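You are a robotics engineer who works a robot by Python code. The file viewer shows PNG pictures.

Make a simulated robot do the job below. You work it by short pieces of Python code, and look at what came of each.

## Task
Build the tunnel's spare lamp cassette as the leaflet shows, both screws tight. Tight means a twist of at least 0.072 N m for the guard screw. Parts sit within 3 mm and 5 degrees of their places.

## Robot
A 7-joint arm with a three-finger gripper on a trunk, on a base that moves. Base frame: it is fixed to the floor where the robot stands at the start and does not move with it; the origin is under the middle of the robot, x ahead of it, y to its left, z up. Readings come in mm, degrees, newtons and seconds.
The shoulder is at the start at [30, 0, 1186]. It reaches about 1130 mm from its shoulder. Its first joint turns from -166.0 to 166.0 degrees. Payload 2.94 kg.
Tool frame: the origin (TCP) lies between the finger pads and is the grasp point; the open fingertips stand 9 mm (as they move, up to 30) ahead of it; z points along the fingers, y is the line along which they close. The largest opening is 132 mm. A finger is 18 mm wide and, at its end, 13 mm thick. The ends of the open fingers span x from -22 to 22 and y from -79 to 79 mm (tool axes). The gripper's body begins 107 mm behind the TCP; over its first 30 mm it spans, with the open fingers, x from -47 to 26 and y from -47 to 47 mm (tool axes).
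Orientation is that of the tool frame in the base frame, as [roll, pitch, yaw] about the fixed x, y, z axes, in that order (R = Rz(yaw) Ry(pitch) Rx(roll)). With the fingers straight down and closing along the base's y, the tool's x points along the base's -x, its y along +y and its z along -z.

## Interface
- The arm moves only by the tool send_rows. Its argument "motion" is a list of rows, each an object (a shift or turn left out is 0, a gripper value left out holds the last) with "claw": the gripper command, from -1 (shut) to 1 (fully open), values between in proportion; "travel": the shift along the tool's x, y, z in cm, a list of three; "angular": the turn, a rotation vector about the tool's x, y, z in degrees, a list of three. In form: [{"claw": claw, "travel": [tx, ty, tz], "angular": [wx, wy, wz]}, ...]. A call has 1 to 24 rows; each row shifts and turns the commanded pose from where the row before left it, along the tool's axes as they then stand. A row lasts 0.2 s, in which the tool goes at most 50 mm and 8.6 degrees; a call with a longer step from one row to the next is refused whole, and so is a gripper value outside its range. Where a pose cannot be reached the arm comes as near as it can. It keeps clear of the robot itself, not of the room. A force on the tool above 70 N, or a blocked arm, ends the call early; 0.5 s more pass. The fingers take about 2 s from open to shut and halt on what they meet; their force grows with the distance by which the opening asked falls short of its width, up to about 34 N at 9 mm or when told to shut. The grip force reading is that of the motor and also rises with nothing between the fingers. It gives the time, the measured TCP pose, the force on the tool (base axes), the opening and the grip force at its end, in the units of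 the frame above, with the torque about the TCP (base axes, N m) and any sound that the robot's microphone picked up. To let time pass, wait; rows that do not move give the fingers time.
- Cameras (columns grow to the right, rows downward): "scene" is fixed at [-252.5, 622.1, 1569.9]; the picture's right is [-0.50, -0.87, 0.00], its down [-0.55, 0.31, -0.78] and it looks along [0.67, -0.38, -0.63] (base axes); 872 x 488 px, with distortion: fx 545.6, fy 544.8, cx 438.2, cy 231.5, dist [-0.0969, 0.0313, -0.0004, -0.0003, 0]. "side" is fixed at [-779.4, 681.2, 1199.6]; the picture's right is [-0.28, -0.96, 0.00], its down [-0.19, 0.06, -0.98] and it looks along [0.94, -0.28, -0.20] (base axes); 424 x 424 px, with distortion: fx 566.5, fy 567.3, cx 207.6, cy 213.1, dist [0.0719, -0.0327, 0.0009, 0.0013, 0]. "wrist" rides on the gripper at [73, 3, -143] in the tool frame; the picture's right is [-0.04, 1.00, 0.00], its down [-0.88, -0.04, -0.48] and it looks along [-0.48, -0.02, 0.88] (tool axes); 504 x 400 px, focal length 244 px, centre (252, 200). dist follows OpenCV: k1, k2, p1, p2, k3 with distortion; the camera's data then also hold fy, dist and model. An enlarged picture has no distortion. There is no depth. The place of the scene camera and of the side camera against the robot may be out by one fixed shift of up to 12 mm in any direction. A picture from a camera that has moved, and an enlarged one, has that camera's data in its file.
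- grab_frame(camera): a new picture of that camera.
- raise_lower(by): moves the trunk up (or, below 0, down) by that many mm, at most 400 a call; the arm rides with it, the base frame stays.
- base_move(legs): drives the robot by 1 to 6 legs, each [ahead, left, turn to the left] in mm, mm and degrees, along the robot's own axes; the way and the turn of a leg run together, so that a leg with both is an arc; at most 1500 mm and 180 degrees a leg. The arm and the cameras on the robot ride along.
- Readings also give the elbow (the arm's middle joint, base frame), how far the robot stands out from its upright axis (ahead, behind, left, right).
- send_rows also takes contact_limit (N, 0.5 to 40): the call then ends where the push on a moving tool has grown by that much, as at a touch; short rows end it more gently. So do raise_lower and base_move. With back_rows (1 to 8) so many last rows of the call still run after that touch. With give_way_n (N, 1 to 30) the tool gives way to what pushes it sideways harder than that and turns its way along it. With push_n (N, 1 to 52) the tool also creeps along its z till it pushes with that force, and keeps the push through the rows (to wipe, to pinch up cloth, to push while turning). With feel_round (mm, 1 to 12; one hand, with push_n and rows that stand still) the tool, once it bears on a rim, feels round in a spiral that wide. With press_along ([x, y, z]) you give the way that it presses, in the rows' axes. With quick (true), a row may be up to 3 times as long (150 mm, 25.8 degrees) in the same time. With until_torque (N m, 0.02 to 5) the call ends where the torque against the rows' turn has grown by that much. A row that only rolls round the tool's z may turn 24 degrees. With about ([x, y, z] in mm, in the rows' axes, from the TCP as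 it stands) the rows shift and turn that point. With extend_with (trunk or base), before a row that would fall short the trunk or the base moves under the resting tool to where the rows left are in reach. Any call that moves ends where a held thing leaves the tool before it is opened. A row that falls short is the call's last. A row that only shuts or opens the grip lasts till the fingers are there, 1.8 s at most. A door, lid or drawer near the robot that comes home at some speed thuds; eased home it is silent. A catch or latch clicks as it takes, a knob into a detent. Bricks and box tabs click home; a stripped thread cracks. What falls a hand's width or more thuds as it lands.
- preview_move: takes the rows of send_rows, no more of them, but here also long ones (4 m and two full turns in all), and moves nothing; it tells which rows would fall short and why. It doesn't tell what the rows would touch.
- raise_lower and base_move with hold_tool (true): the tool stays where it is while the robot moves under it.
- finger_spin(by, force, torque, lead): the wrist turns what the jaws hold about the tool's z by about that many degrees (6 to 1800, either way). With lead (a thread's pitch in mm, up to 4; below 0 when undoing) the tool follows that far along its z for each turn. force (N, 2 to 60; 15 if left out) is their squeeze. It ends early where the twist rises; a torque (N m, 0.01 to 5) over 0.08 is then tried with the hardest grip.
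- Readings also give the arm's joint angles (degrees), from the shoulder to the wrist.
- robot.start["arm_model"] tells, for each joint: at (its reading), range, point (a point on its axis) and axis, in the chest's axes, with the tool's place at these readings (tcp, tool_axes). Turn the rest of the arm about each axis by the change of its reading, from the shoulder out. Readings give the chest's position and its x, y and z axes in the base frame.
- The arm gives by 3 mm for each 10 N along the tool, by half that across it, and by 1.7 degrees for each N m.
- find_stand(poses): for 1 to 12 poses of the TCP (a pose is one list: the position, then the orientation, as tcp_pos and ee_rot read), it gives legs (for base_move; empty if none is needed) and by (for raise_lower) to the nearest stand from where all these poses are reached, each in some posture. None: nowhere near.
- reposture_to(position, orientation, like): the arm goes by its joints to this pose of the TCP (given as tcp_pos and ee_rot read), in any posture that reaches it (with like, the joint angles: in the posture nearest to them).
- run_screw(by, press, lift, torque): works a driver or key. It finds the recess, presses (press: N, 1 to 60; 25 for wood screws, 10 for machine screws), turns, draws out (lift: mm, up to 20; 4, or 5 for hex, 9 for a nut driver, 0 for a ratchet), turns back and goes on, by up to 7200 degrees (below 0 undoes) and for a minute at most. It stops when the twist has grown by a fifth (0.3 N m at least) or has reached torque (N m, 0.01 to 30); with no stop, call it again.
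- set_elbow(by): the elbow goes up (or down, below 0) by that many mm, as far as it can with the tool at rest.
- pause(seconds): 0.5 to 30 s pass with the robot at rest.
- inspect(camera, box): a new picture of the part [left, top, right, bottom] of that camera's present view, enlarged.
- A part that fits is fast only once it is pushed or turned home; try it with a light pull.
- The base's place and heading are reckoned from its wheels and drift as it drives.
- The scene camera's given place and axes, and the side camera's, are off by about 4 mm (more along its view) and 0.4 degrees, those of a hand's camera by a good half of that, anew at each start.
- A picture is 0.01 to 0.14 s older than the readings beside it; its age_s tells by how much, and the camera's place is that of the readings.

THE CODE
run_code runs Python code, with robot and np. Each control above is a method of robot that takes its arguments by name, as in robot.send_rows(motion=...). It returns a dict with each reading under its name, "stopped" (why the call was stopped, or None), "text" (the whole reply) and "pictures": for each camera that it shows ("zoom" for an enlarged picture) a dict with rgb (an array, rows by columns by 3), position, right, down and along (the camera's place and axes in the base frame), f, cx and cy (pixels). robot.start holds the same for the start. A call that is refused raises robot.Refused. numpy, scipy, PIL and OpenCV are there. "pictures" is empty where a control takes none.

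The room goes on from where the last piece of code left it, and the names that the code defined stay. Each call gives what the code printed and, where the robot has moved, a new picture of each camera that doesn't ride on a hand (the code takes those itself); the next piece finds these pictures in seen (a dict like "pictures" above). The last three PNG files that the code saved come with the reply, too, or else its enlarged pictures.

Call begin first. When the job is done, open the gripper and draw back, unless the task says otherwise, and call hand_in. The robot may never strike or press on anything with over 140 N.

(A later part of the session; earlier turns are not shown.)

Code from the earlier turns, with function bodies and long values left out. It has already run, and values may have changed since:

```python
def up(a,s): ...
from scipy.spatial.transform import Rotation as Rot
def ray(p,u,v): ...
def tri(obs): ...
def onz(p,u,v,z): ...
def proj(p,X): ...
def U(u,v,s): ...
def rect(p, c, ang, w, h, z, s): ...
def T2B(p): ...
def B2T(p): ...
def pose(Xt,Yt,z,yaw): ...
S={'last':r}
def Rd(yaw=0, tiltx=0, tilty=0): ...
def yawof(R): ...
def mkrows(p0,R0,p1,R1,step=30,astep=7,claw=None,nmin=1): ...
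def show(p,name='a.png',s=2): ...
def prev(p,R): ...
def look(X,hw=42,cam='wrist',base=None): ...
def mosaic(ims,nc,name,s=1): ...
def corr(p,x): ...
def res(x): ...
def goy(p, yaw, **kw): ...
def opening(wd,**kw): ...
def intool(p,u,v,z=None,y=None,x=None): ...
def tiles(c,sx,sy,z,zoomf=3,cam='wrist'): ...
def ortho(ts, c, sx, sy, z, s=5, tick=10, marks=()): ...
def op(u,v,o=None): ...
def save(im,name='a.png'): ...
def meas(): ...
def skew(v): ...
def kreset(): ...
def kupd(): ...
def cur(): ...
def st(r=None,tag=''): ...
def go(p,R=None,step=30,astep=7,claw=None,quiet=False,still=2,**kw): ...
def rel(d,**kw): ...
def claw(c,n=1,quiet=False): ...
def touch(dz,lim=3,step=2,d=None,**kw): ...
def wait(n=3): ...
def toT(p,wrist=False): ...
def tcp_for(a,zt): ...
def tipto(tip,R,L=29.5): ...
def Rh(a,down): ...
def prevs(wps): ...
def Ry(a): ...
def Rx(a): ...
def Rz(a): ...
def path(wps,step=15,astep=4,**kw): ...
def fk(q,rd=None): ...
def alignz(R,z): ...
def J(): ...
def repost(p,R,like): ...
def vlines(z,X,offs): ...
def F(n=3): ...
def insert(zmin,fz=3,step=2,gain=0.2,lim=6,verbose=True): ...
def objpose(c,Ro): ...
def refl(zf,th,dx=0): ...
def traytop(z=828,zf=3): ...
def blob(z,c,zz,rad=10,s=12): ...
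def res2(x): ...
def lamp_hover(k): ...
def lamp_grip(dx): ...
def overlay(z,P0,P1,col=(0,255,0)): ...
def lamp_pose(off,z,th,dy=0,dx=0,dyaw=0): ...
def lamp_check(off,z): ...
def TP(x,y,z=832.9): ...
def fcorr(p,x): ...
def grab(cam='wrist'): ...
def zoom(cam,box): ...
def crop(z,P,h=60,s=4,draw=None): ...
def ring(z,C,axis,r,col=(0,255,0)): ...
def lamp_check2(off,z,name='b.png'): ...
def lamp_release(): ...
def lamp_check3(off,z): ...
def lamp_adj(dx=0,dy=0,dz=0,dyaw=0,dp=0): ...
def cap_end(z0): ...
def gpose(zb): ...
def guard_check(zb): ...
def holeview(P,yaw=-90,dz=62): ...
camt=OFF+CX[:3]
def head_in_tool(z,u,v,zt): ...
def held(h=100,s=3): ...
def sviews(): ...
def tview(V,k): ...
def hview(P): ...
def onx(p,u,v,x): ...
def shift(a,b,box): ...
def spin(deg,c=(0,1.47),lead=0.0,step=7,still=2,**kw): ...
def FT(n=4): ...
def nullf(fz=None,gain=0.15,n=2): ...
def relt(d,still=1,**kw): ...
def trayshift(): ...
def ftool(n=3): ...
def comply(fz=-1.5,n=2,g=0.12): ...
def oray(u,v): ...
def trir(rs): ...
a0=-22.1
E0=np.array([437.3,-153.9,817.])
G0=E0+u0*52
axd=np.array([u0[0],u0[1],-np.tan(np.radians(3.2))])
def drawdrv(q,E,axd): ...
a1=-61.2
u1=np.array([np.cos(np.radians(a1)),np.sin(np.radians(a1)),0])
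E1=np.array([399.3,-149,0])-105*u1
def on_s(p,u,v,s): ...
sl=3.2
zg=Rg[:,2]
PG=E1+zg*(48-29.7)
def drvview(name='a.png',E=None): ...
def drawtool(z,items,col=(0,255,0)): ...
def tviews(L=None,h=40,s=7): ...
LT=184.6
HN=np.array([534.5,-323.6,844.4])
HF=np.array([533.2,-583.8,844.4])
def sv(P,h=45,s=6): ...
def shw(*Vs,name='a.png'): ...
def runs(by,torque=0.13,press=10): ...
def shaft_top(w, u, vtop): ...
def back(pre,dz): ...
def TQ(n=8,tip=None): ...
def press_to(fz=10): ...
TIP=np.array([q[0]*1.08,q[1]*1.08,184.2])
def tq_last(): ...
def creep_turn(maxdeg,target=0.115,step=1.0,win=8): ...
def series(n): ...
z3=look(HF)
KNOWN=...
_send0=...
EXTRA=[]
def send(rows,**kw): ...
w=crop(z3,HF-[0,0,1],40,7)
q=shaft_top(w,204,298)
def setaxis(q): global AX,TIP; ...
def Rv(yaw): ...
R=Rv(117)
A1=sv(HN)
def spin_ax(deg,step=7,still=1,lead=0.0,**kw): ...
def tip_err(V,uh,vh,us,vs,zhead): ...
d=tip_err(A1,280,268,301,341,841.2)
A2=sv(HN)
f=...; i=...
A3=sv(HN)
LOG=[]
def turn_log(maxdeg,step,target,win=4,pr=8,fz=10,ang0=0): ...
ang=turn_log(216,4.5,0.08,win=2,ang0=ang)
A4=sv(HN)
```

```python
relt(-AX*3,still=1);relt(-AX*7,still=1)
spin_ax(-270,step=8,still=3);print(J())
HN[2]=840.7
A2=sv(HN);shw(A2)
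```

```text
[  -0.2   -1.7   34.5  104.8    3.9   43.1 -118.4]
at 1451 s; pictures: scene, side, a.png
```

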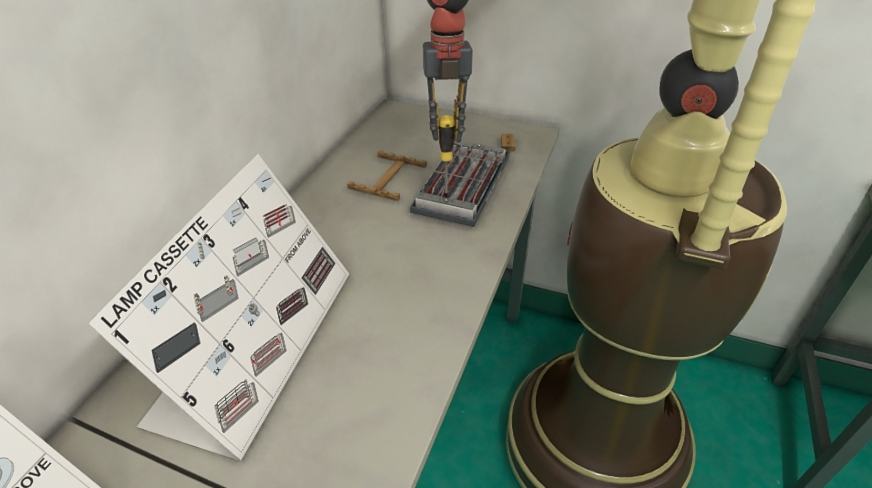

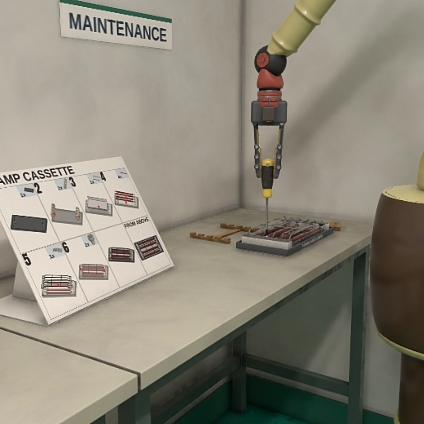

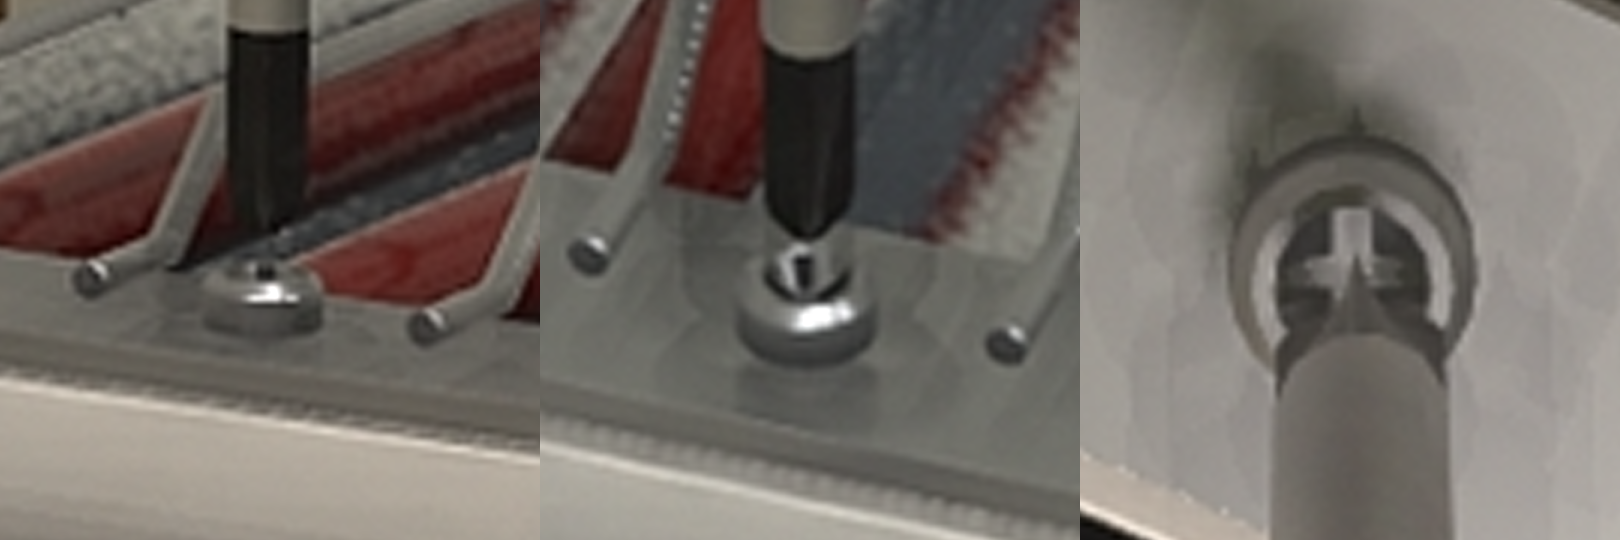

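```python
def engage(first=2.5,fz=8):
    relt(AX*first,still=1)
    for i in range(14):
        relt(AX*0.8,still=0);f=ftool(2)
        if np.linalg.norm(f[:2])>0.5: relt([np.clip(f[0]*0.4,-.5,.5),np.clip(f[1]*0.4,-.5,.5),0],still=0)
        if f[2]<-fz+0.5: break
    print(i,f,(cur()[0]+cur()[1]@TIP))
relt([0,-0.3,0],still=0);engage()
A3=sv(HN)
ang=turn_log(260,1.5,0.10,win=4,ang0=240)
o=series(16);print(np.round(o[:,1],2),o[:,1].mean())
A4=sv(HN);shw(A3,A4)
```

```text
8 [-0.055  0.305 -8.498] [ 533.421 -323.257  834.299]
252.0 [-0.3  0.2 -8.7] 0.008 [ 0.04  0.07 -0.02 -0.01  0.   -0.01  0.02 -0.02] 1464.8
264.0 [-0.2  0.6 -9.9] -0.005 [-0.01 -0.03  0.06 -0.02 -0.01  0.    0.   -0.04] 1468.6
276.0 [-0.1 -0.2 -9.2] 0.018 [ 0.03 -0.03  0.03  0.04 -0.    0.04  0.02  0.02] 1472.1
288.0 [-0.3 -0.3 -8.9] -0.009 [-0.04  0.01  0.01 -0.01 -0.02  0.01 -0.01 -0.02] 1476.3
300.0 [ -0.4  -0.  -10. ] 0.007 [ 0.03 -0.02  0.02  0.02 -0.   -0.    0.03 -0.02] 1480.5
312.0 [-0.4 -0.2 -9.2] 0.027 [ 0.02  0.03  0.06  0.03  0.05  0.05 -0.02  0.  ] 1484.3
324.0 [-0.4 -0.3 -9.1] -0.015 [ 0.02 -0.01 -0.05 -0.05 -0.   -0.01  0.   -0.02] 1488.5
336.0 [-0.5  0.  -9.8] 0.012 [ 0.03  0.02 -0.01 -0.01  0.02  0.01  0.02  0.02] 1492.3
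348.0 [ -0.5  -0.2 -10.2] 0.008 [-0.   -0.    0.    0.03  0.04 -0.    0.02 -0.02] 1495.8
360.0 [-0.2 -0.  -8.2] 0.011 [ 0.04  0.03  0.   -0.03  0.02 -0.01 -0.    0.02] 1500.0
372.0 [-0.5 -0.1 -9.6] 0.036 [0.05 0.03 0.06 0.04 0.03 0.01 0.05 0.02] 1503.7
384.0 [ -0.1  -0.2 -10. ] 0.036 [ 0.02 -0.01  0.02  0.03  0.03  0.06  0.05  0.09] 1507.8
396.0 [-0.3  0.2 -9.6] 0.066 [0.04 0.03 0.07 0.05 0.1  0.08 0.08 0.08] 1511.9
408.0 [-0.5 -0.3 -8.6] 0.077 [0.03 0.08 0.05 0.11 0.08 0.1  0.09 0.08] 1516.4
reached 409.5 [0.098 0.091 0.08  0.148]
[ 0.07  0.02  0.03  0.02  0.07  0.06  0.03  0.04  0.07  0.04 -0.03  0.03  0.04  0.06  0.02  0.  ] 0.0355857425719059
at 1522 s; pictures: scene, side, a.png
```

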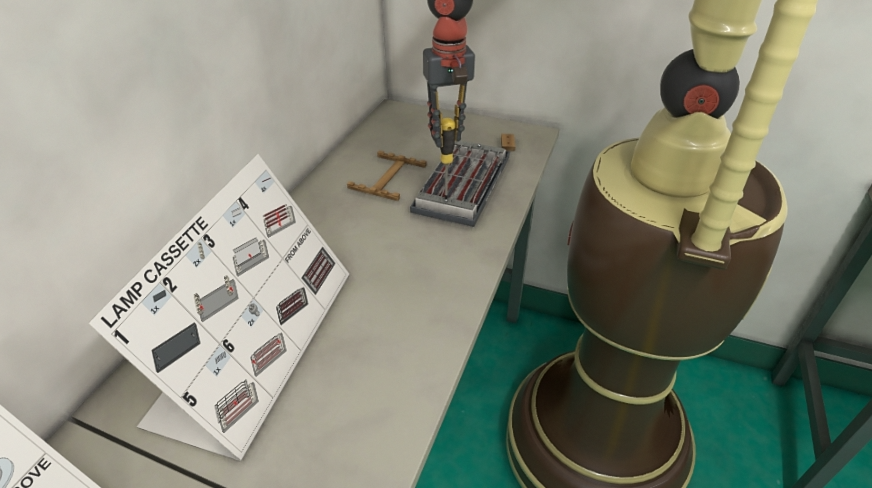

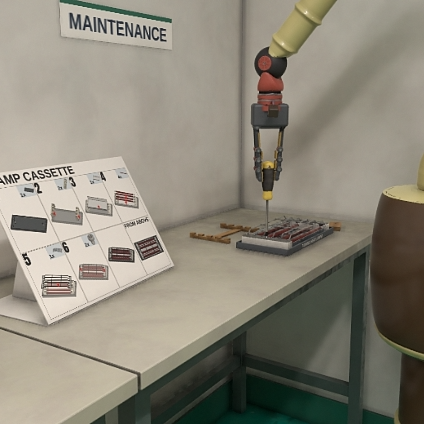

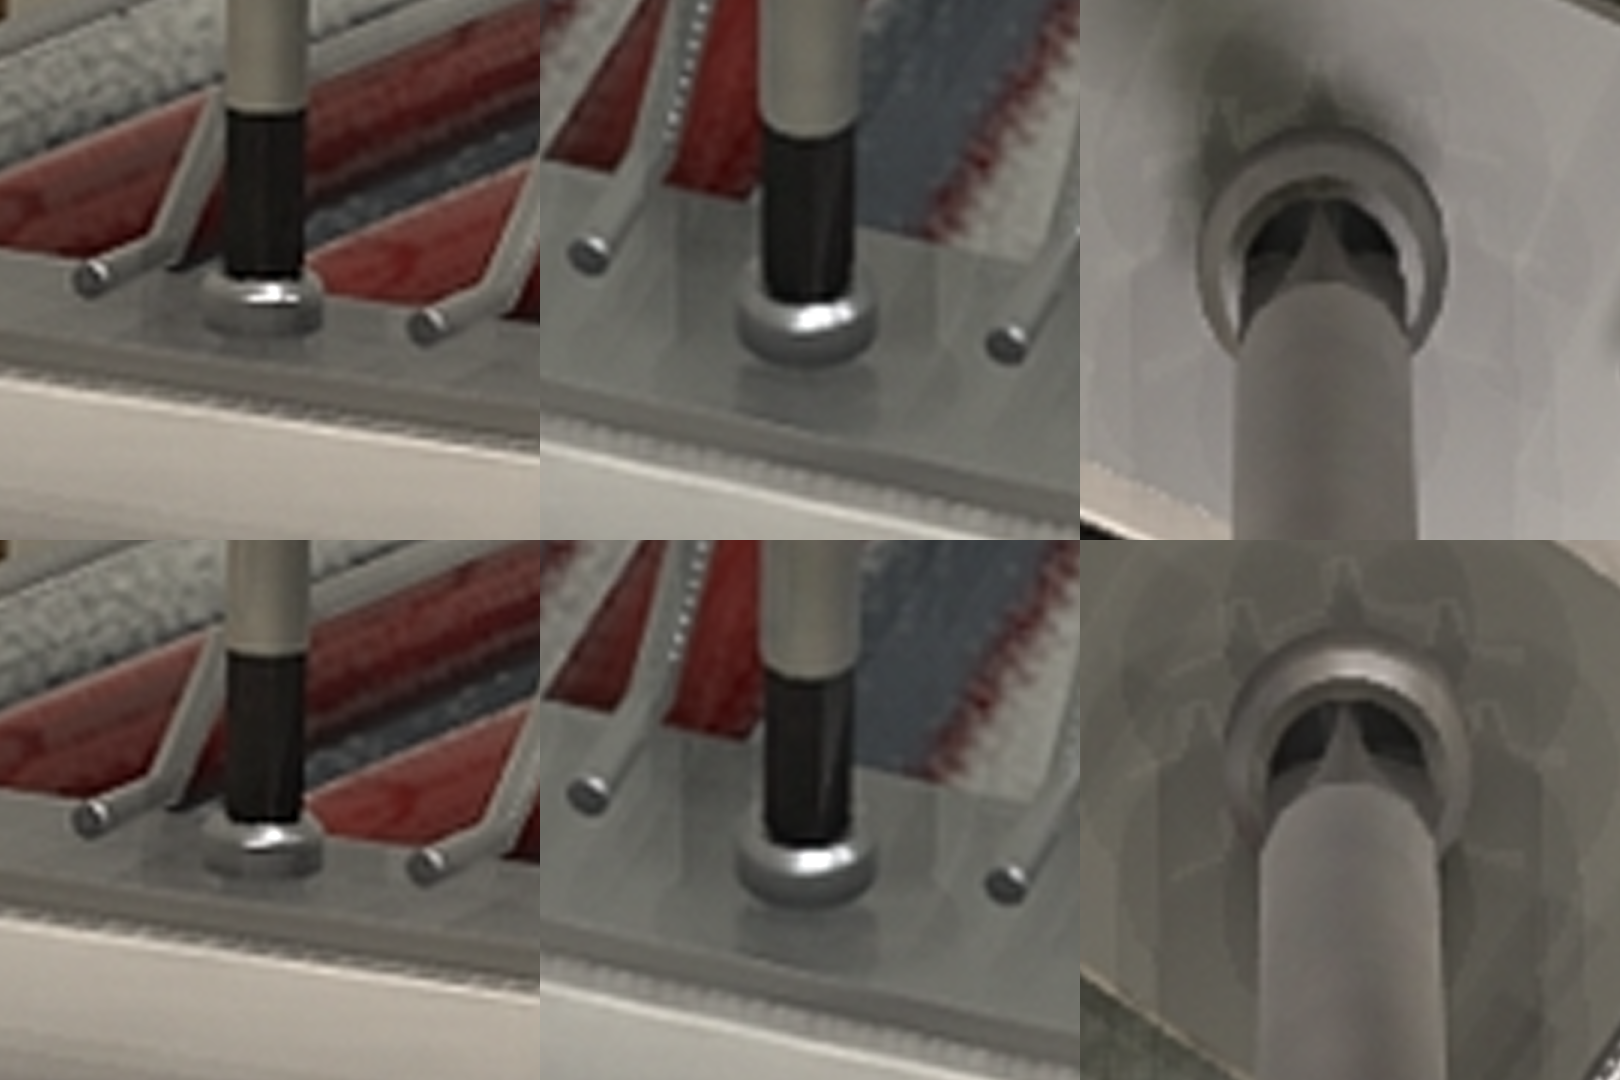

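```python
ang=turn_log(27,1.5,0.145,win=5,pr=6,ang0=ang)
o=series(10);print(np.round(o[:,1],2),o[:,1].mean())
Lg=np.array(LOG);m=Lg[:,1]>355
k=np.polyfit(Lg[m,1],Lg[m,2],1);print('slope',k[0],'zero at',-k[1]/k[0],'now',np.polyval(k,ang),ang,EXTRA)
A4=sv(HN);shw(A4)
```

```text
418.5 [-0.3  0.1 -8.7] 0.111 [0.13 0.1  0.07 0.13 0.12 0.1 ] 1524.7
427.5 [-0.5  0.2 -9.5] 0.13 [0.08 0.14 0.11 0.13 0.15 0.16] 1527.9
436.5 [-0.4  0.2 -8.7] 0.114 [0.08 0.14 0.18 0.05 0.1  0.14] 1531.3
[ 0.12  0.07  0.05  0.08 -0.02  0.03  0.07  0.06  0.04  0.06] 0.055238414565414465
slope 0.0015843068878414496 zero at 349.6130241082579 now 0.13765563436900097 436.5 []
at 1534 s; pictures: scene, side, a.png
```

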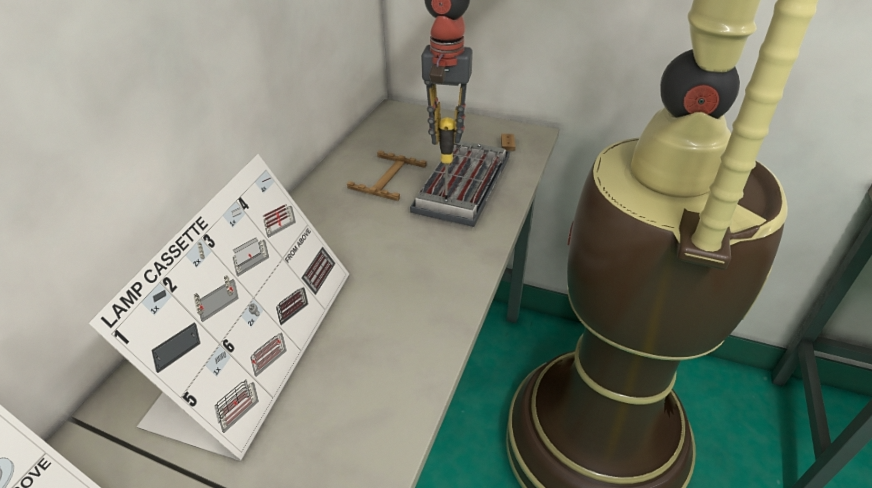

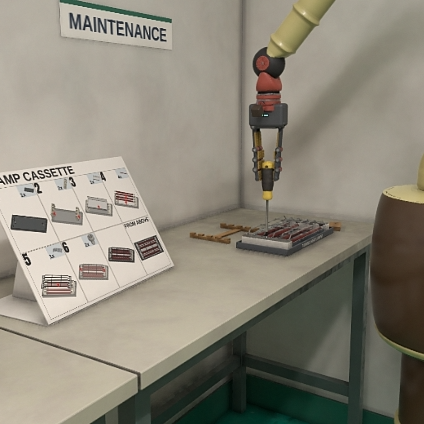

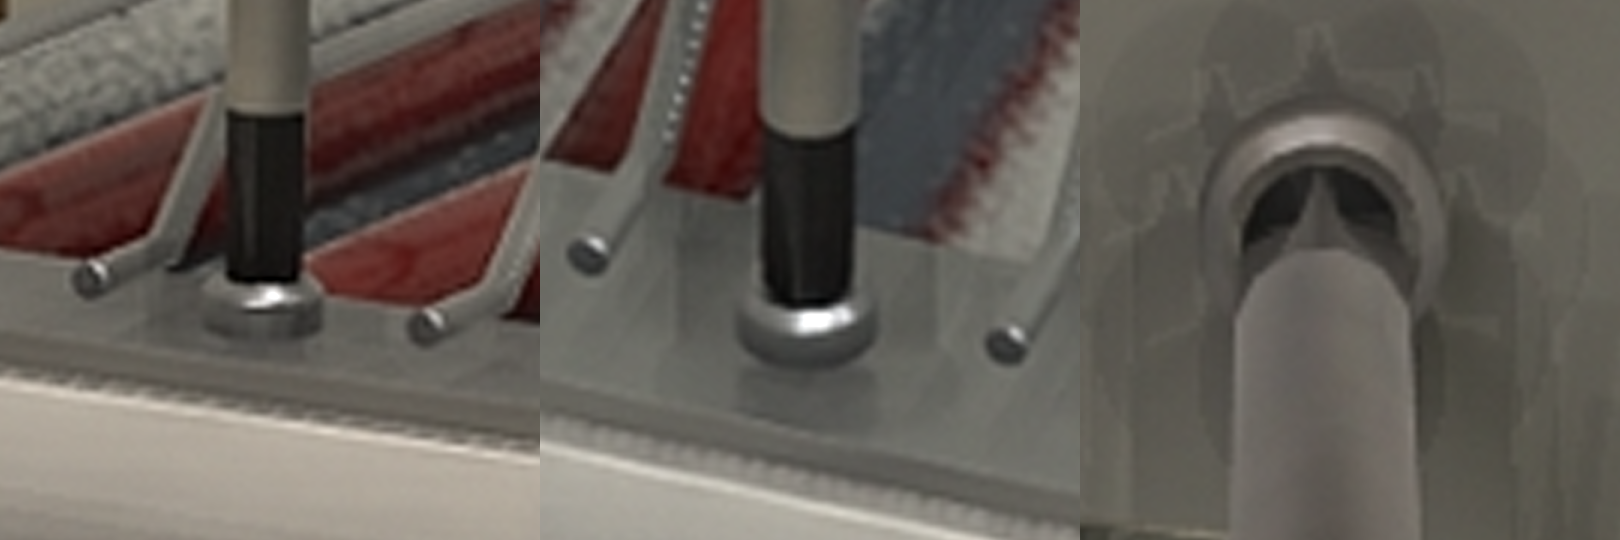

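```python
r=spin_ax(10.5,step=3.5,still=0,until_torque=0.17);print(r['stopped'],tq_last())
ang=turn_log(5,1.0,0.19,win=5,pr=5,ang0=ang+10.5)
spin_ax(-1.0,still=1)
relt(-AX*3,still=1);relt(-AX*10,still=1);rel([0,0,15],step=8)
z=look(HN);zs=look(HN,72,'scene');zd=look(HN,35,'side')
mosaic([crop(z,HN-[0,0,1],40,7),crop(zs,HN-[0,0,1],28,10),crop(zd,HN-[0,0,1],28,10)],3,'a.png');print(EXTRA)
```

```text
None (array([ -1.453,  -0.833, -11.24 ]), np.float64(0.11506925337932429))
452.0 [ -0.2   0.1 -11. ] 0.148 [0.11 0.15 0.17 0.16 0.15] 1537.9
 cmd [ 534.687 -324.321 1045.972] yaw -95.43 | meas-cmd [ 0.55   0.131 -1.272] [0.048 0.076 0.005] | F [ 0.178 -0.254 -0.39 ] T [ 0.027  0.017 -0.04 ] w 31.9 g 30.6 []
[]
at 1541 s; pictures: scene, side, a.png
```

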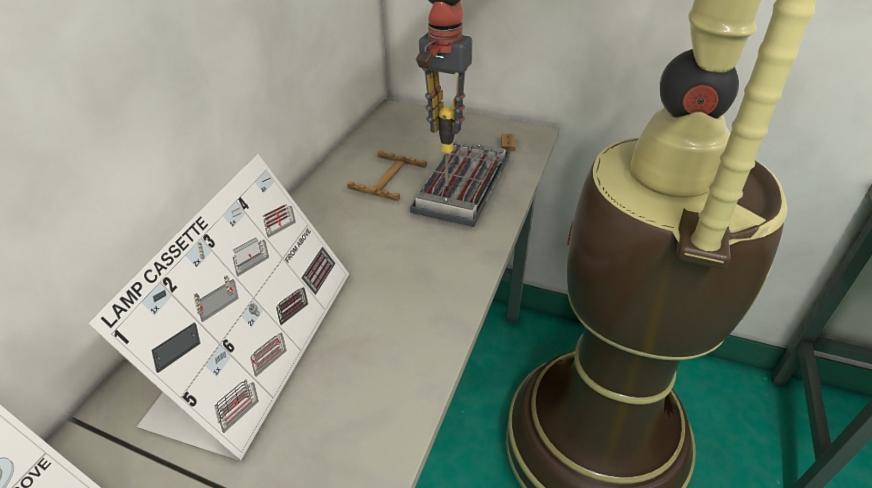

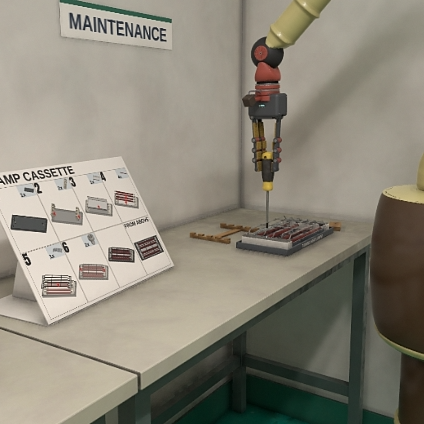

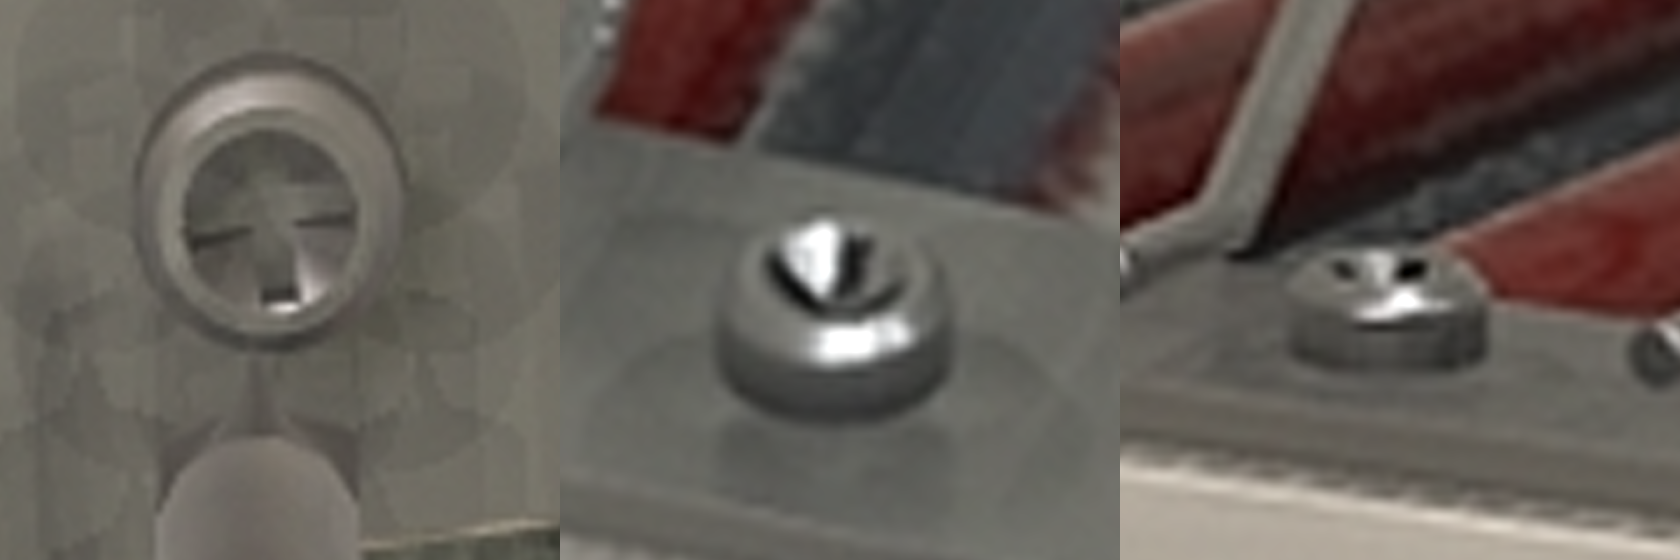

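```python
rel([0,0,20],step=10,quiet=True)
go([500,-200,1068],Rd(-20),step=20,astep=7,quiet=True)
go([490,-170,1068],Rd(60),step=20,astep=7,quiet=True)
go([490,-170,1068],Rd(a1+180),step=20,astep=7,quiet=True)
zw=look(cur()[0]+cur()[1]@TIP);cw=crop(zw,cur()[0]+cur()[1]@TIP,45,6)
Rlay=Rh(a1,sl)@Rz(-5)@alignz(np.eye(3),AX).T
Play=np.array([358.9,-76.1,817.0])
W=[(tipto([470,-190,880],Rh(a1,60),LT),Rh(a1,60)),(tipto([465,-215,890],Rh(a1,30),LT),Rh(a1,30)),(Play+[0,0,90],Rlay),(Play+[0,0,14],Rlay)]
prevs(W);print(path(W,step=12,astep=3));print(J())
zw=zoom('wrist',[252-100,200-100,252+100,200+60]);q=dict(zw);q['rgb']=zw['rgb'].copy()
for s,r in((206,1),(192,3),(96,13.3),(12,16)): ring(q,E1+[0,0,14]+zg*s,zg,r)
show(q,'a.png',2);zs=look(PG,72,'scene');show(zs,'b.png',1.5)
```

```text
every row is in reach
 cmd [359.123 -75.68  830.187] yaw 119.63 | meas-cmd [-0.117  0.405 -0.887] [ 0.054 -0.06   0.007] | F [ 0.042 -0.153 -0.78 ] T [ 0.049  0.011 -0.02 ] w 31.9 g 30.6 []
True
[-73.2  52.4  43.4  73.5 -46.   91.6 -12.3]
at 1560 s; pictures: scene, side, a.png, b.png
```

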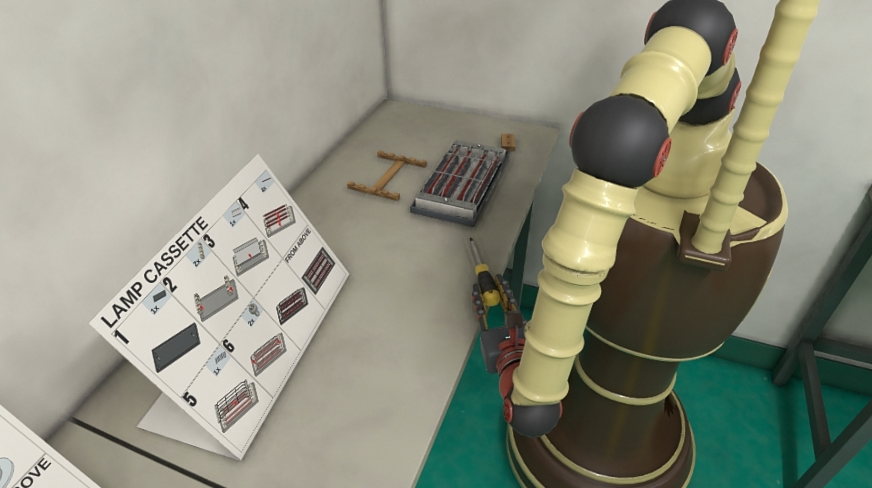

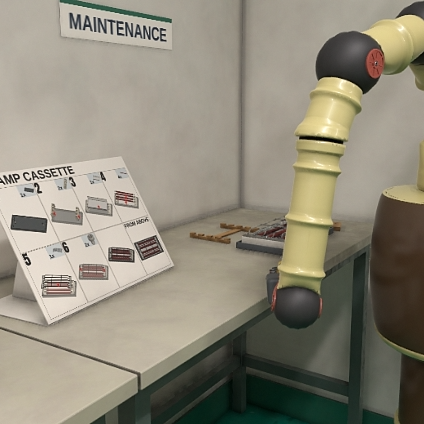

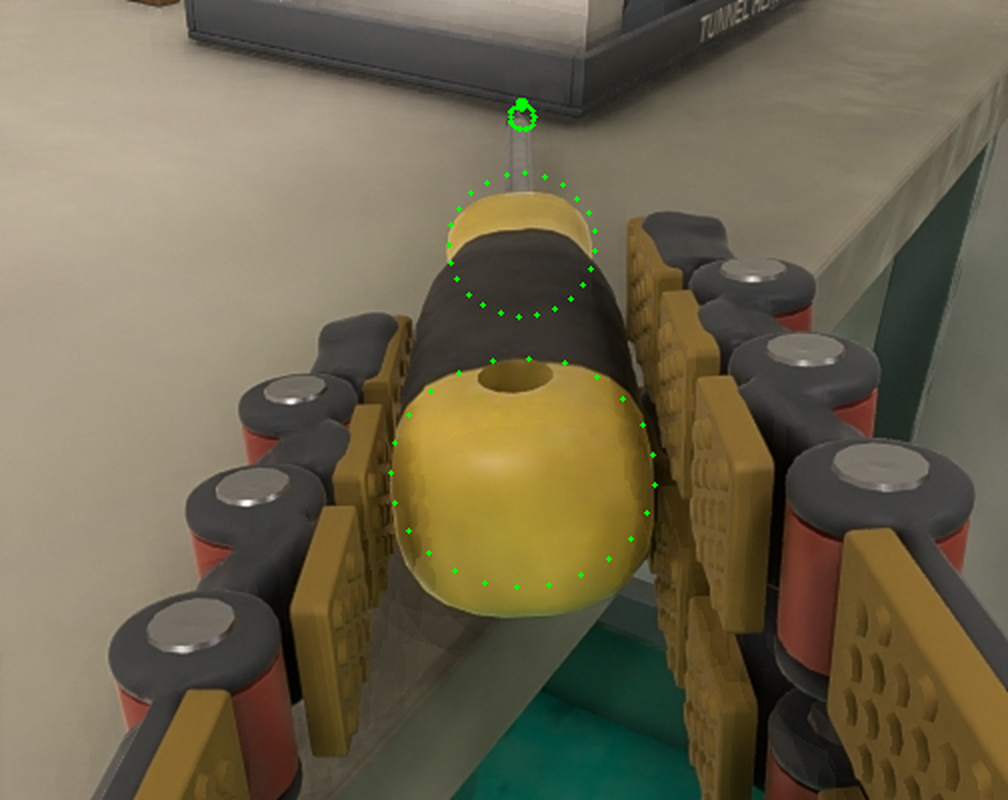

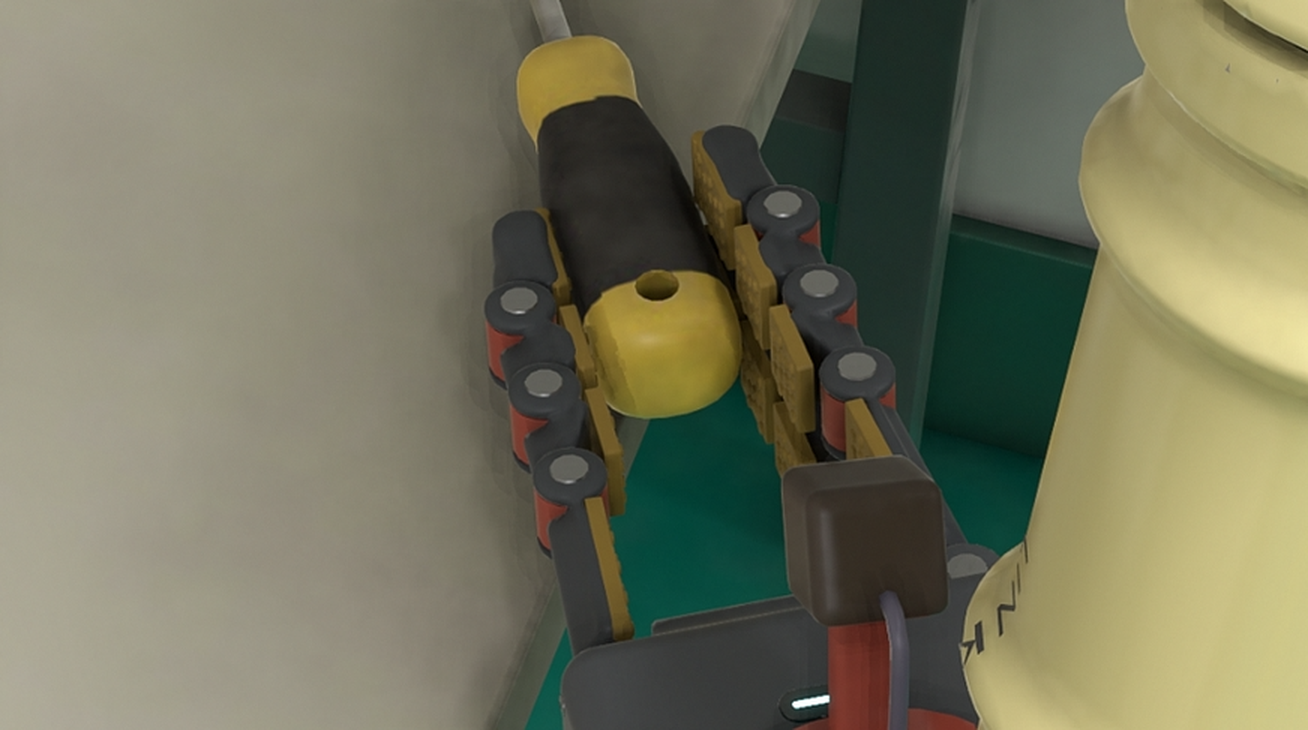

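```python
rel([0.6,0,-8],step=2,quiet=True,contact_limit=3)
touch(8,lim=2.0,step=0.8)
f=F(3);print(f,cur()[0])
if f[2]<-0.3: rel([0,0,-0.4],quiet=True);print(F(3))
p0=zoom('wrist',[252-100,200-100,252+100,200+60])
opening(37,n=5)
p1=zoom('wrist',[252-100,200-100,252+100,200+60]);wait(8);p2=zoom('wrist',[252-100,200-100,252+100,200+60])
mosaic([p0,p1,p2],3,'a.png',1.3);zs=look(PG,72,'scene');show(zs,'b.png',1.5)
```

```text
! 1563.7 ["stopped in row 9: the force on the tool changed by as much as was asked; the commanded pose now lies on the row's line, as far along as the tool got"]
 cmd [359.47  -75.867 817.5  ] yaw 119.63 | meas-cmd [-0.213 -0.664  0.   ] [ 0.059 -0.076 -0.1  ] | F [-0.934  0.131 -1.1  ] T [0.026 0.031 0.01 ] w 31.9 g 30.5 ["stopped in row 9: the force on the tool changed by as much as was asked; the commanded pose now lies on the row's line, as far along as the tool got"]
[-0.111 -0.194 -0.81 ] [359.429 -75.879 817.628]
[1.167 0.13  2.18 ]
 cmd [359.397 -75.619 817.189] yaw 119.61 | meas-cmd [-0.622  0.536 -1.189] [-0.143 -0.065 -0.07 ] | F [0.159 0.049 0.44 ] T [ 0.017  0.051 -0.01 ] w 37.4 g 0.0 []
 cmd [359.314 -75.549 816.951] yaw 119.61 | meas-cmd [-0.539  0.466 -0.951] [-0.133 -0.062 -0.063] | F [-0.008 -0.072 -0.03 ] T [-0.001  0.014 -0.02 ] w 37.4 g 0.1 []
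at 1569 s; pictures: scene, side, a.png, b.png
```

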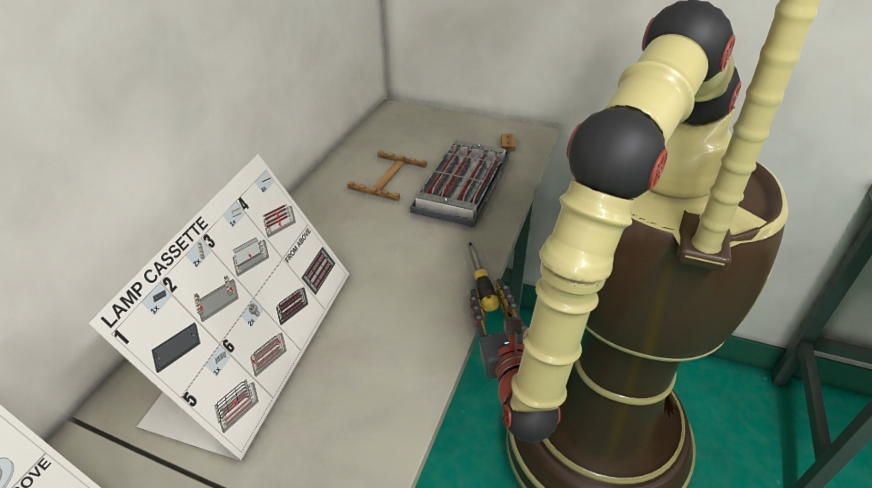

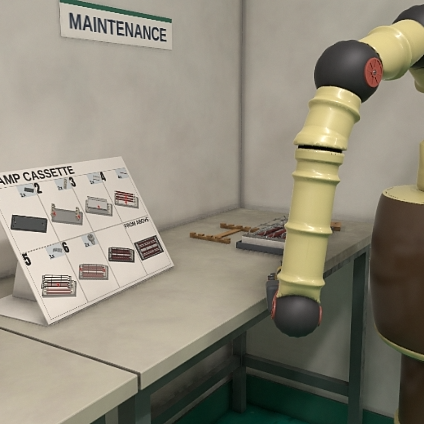

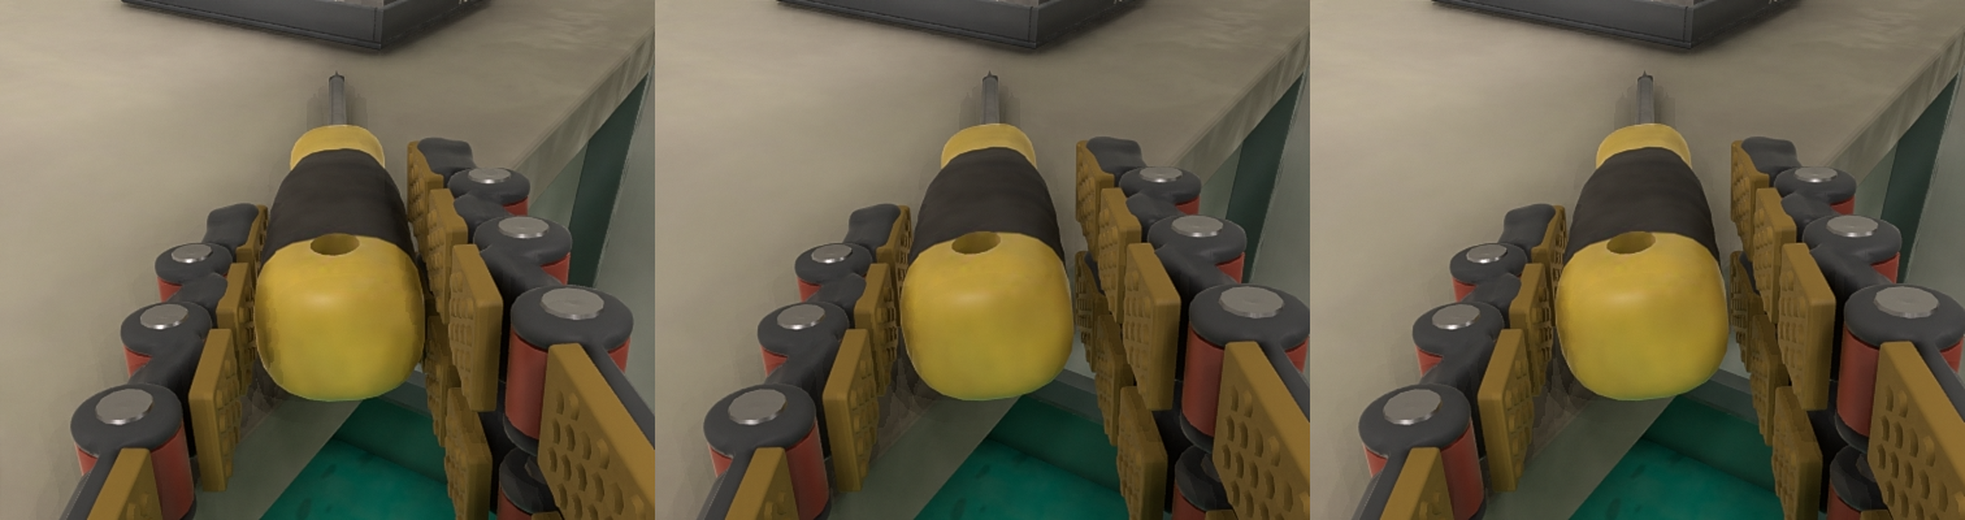

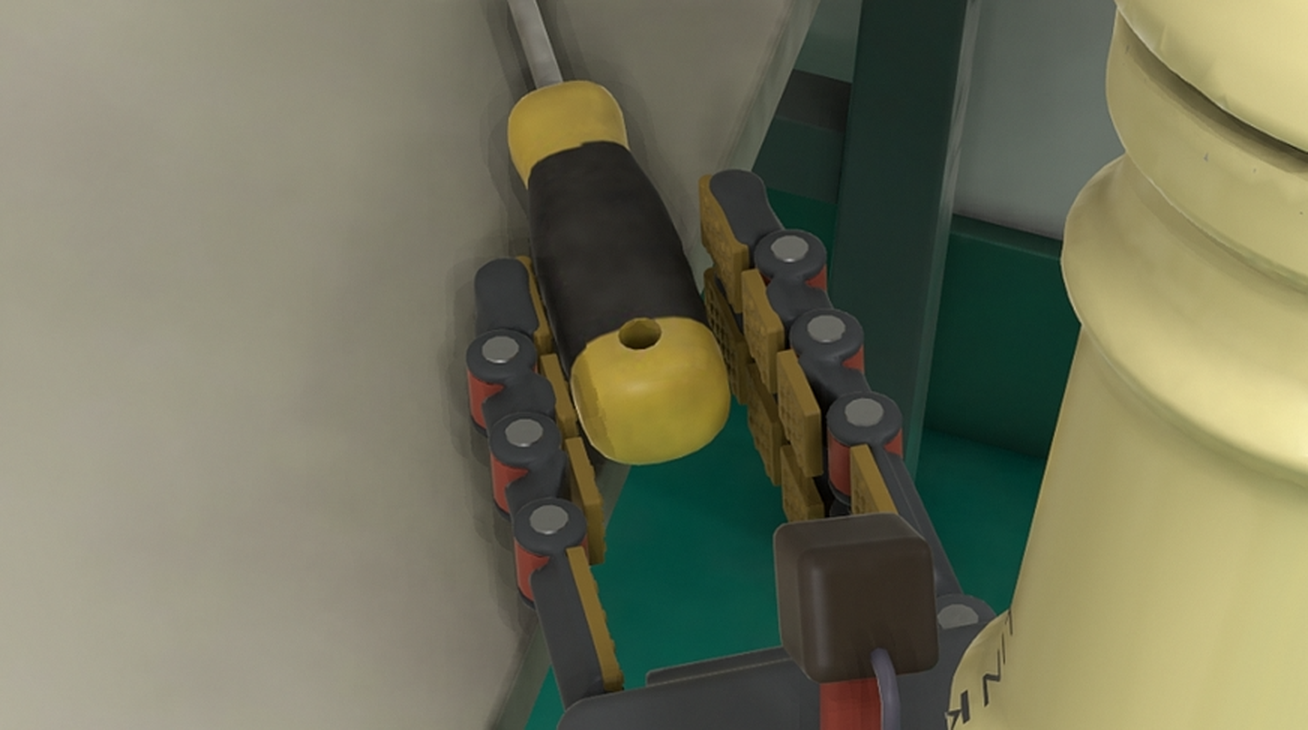

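```python
EXTRA.clear()
rel([0,0,1.0],quiet=True)
opening(45,n=4)
r=send([{'travel':[0,0,-0.32]}]*20+[{}],contact_limit=2.5);st()
p1=grab()
if not r['stopped']:
    p,R=cur()
    W=[(p+[0,0,65],R),(PG-zg*40+[0,0,120],Rh(a1,45)),(np.r_[PG[:2]+[15,-15],945],Rd(a1+180))]
    prevs(W);print(path(W,step=15,astep=4))
    DC=E1+u1*104;DC[2]=815
    go(np.r_[(E1+u1*120-cur()[1]@camt)[:2],895],quiet=True)
    tsA=tiles(DC,130,220,812,4,'wrist');imA=ortho(tsA,DC,140,220,815,s=6,tick=10,marks=[E1,E1+u1*52,E1+u1*105]);save(imA,'a.png')
show(p1,'b.png',1.5)
```

```text
cmd [359.176 -75.416 817.89 ] yaw 119.58 | meas-cmd [-0.324  0.269  0.01 ] [-0.17  -0.037 -0.132] | F [ 0.132 -0.216 -0.05 ] T [-0.004 -0.036  0.01 ] w 45.2 g 0.1 []
 cmd [328.044 -19.88  824.022] yaw 119.60 | meas-cmd [-0.734 -0.603 -0.222] [-0.192 -0.117  0.142] | F [-0.536  0.45   0.6  ] T [ 0.015 -0.013  0.01 ] w 45.2 g 0.0 []
every row is in reach
 cmd [372.716 -88.262 944.938] yaw 118.84 | meas-cmd [-0.055 -0.299 -0.138] [-0.225  0.047  0.063] | F [-0.071  0.242  0.01 ] T [-0.037  0.018 -0.01 ] w 45.2 g 0.1 []
True
at 1585 s; pictures: scene, side, a.png, b.png
```

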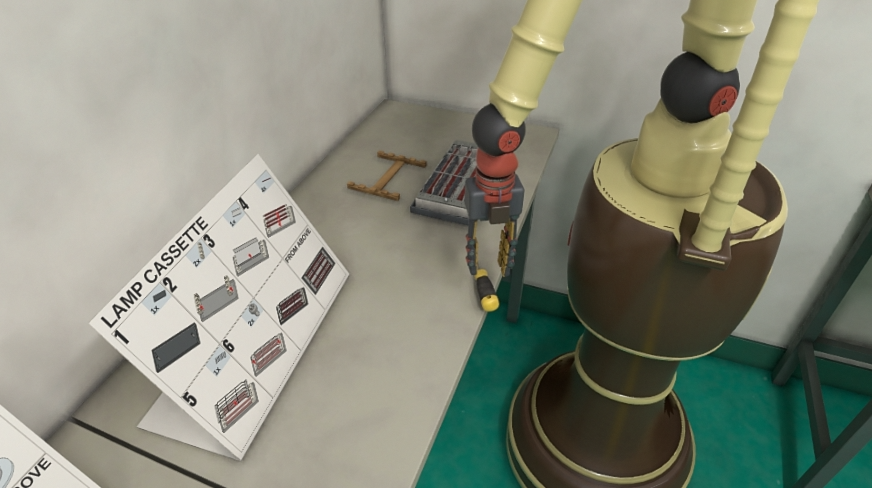

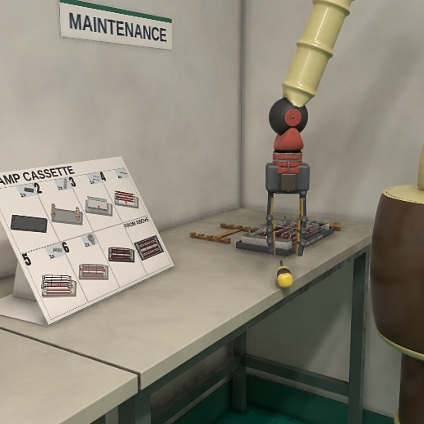

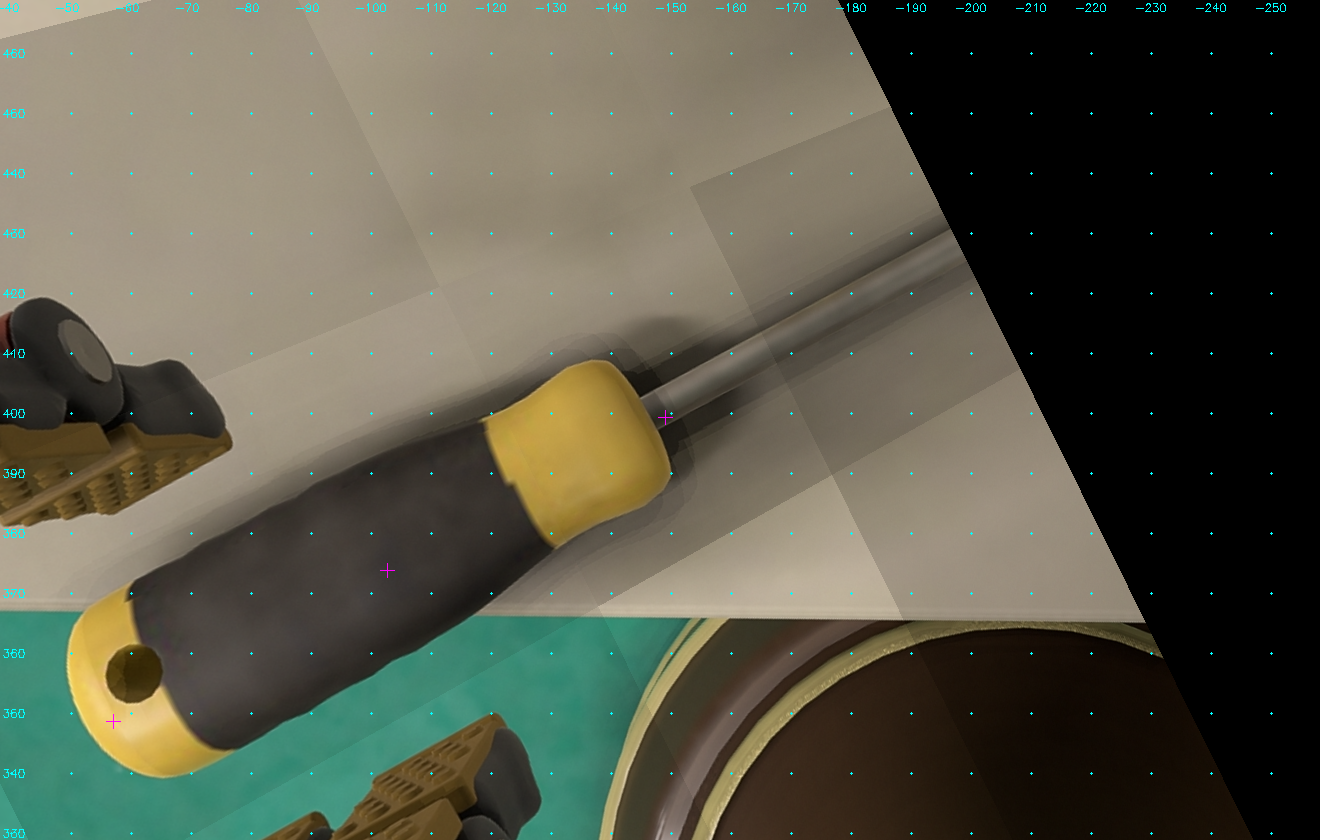

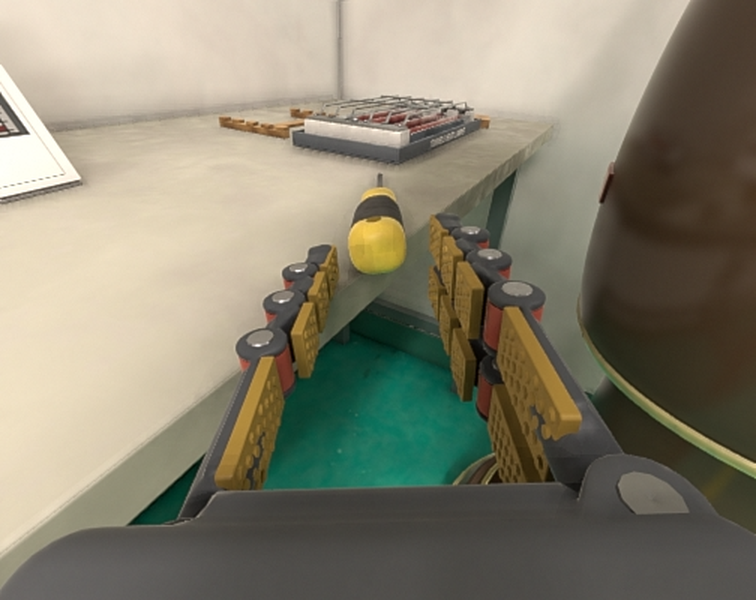

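```python
G=E1+u1*52+[0.7,2.8,0]
opening(50,quiet=True)
go(np.r_[G[:2],872],Rd(a1+180),step=8,quiet=True,still=3)
r=go(np.r_[G[:2],833],step=5,contact_limit=2.5)
if not r['stopped']:
    opening(26,n=4)
    if S['last']['grasp_force']>12 and S['last']['gripper_width']>29:
        rel([0,0,14],step=3)
        go([430,-130,848],Rd(140),step=12,astep=3,quiet=True)
        go(np.r_[G0[:2],838],Rd(180+a0),step=10,astep=3)
        touch(8,lim=2.0,step=1)
        opening(38,n=5);opening(50,n=3,quiet=True)
        rel([0,0,50],step=8)
p=grab();q=dict(p);q['rgb']=p['rgb'].copy();drawdrv(q,E0,axd);show(q,'a.png',2)
```

```text
cmd [374.441 -99.736 833.109] yaw 118.86 | meas-cmd [-0.09  -0.034  0.591] [0.208 0.107 0.241] | F [-0.14   0.222 -0.29 ] T [-0.008  0.006 -0.01 ] w 50.0 g 0.2 []
 cmd [374.459 -99.702 833.134] yaw 118.88 | meas-cmd [0.162 0.098 0.166] [0.143 0.178 0.217] | F [-0.06   0.037 -0.15 ] T [ 0.031 -0.026  0.02 ] w 33.0 g 22.3 []
 cmd [374.348 -99.745 847.199] yaw 118.90 | meas-cmd [-0.612 -0.291  0.401] [0.132 0.158 0.197] | F [ 0.319  0.007 -0.63 ] T [0.06  0.041 0.   ] w 33.0 g 22.0 []
 cmd [ 485.637 -173.579  838.042] yaw 157.89 | meas-cmd [ 0.61  -0.371  0.158] [ 0.038  0.088 -0.089] | F [-0.144 -0.062 -0.79 ] T [0.039 0.046 0.   ] w 33.0 g 22.5 []
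  ! 1599.3 ["stopped in row 8: the force on the tool changed by as much as was asked; the commanded pose now lies on the row's line, as far along as the tool got"]
 cmd [ 485.637 -173.579  833.2  ] yaw 157.89 | meas-cmd [ 0.892 -0.346  0.   ] [ 0.038  0.088 -0.089] | F [-0.643 -0.766 -1.6  ] T [0.027 0.017 0.03 ] w 33.0 g 22.6 ["stopped in row 8: the force on the tool changed by as much as was asked; the commanded pose now lies on the row's line, as far along as the tool got"]
 cmd [ 485.87  -173.684  833.2  ] yaw 157.88 | meas-cmd [ 1.03  -0.422 -0.   ] [-0.129  0.149 -0.084] | F [-0.16   0.043  0.05 ] T [-0.012 -0.029 -0.02 ] w 38.0 g 0.1 []
 cmd [ 486.22  -173.626  882.875] yaw 157.88 | meas-cmd [ 0.67   0.442 -0.375] [-0.144  0.218 -0.079] | F [-0.22   0.002  0.41 ] T [-0.029  0.012 -0.01 ] w 49.9 g 0.0 []
at 1604 s; pictures: scene, side, a.png
```

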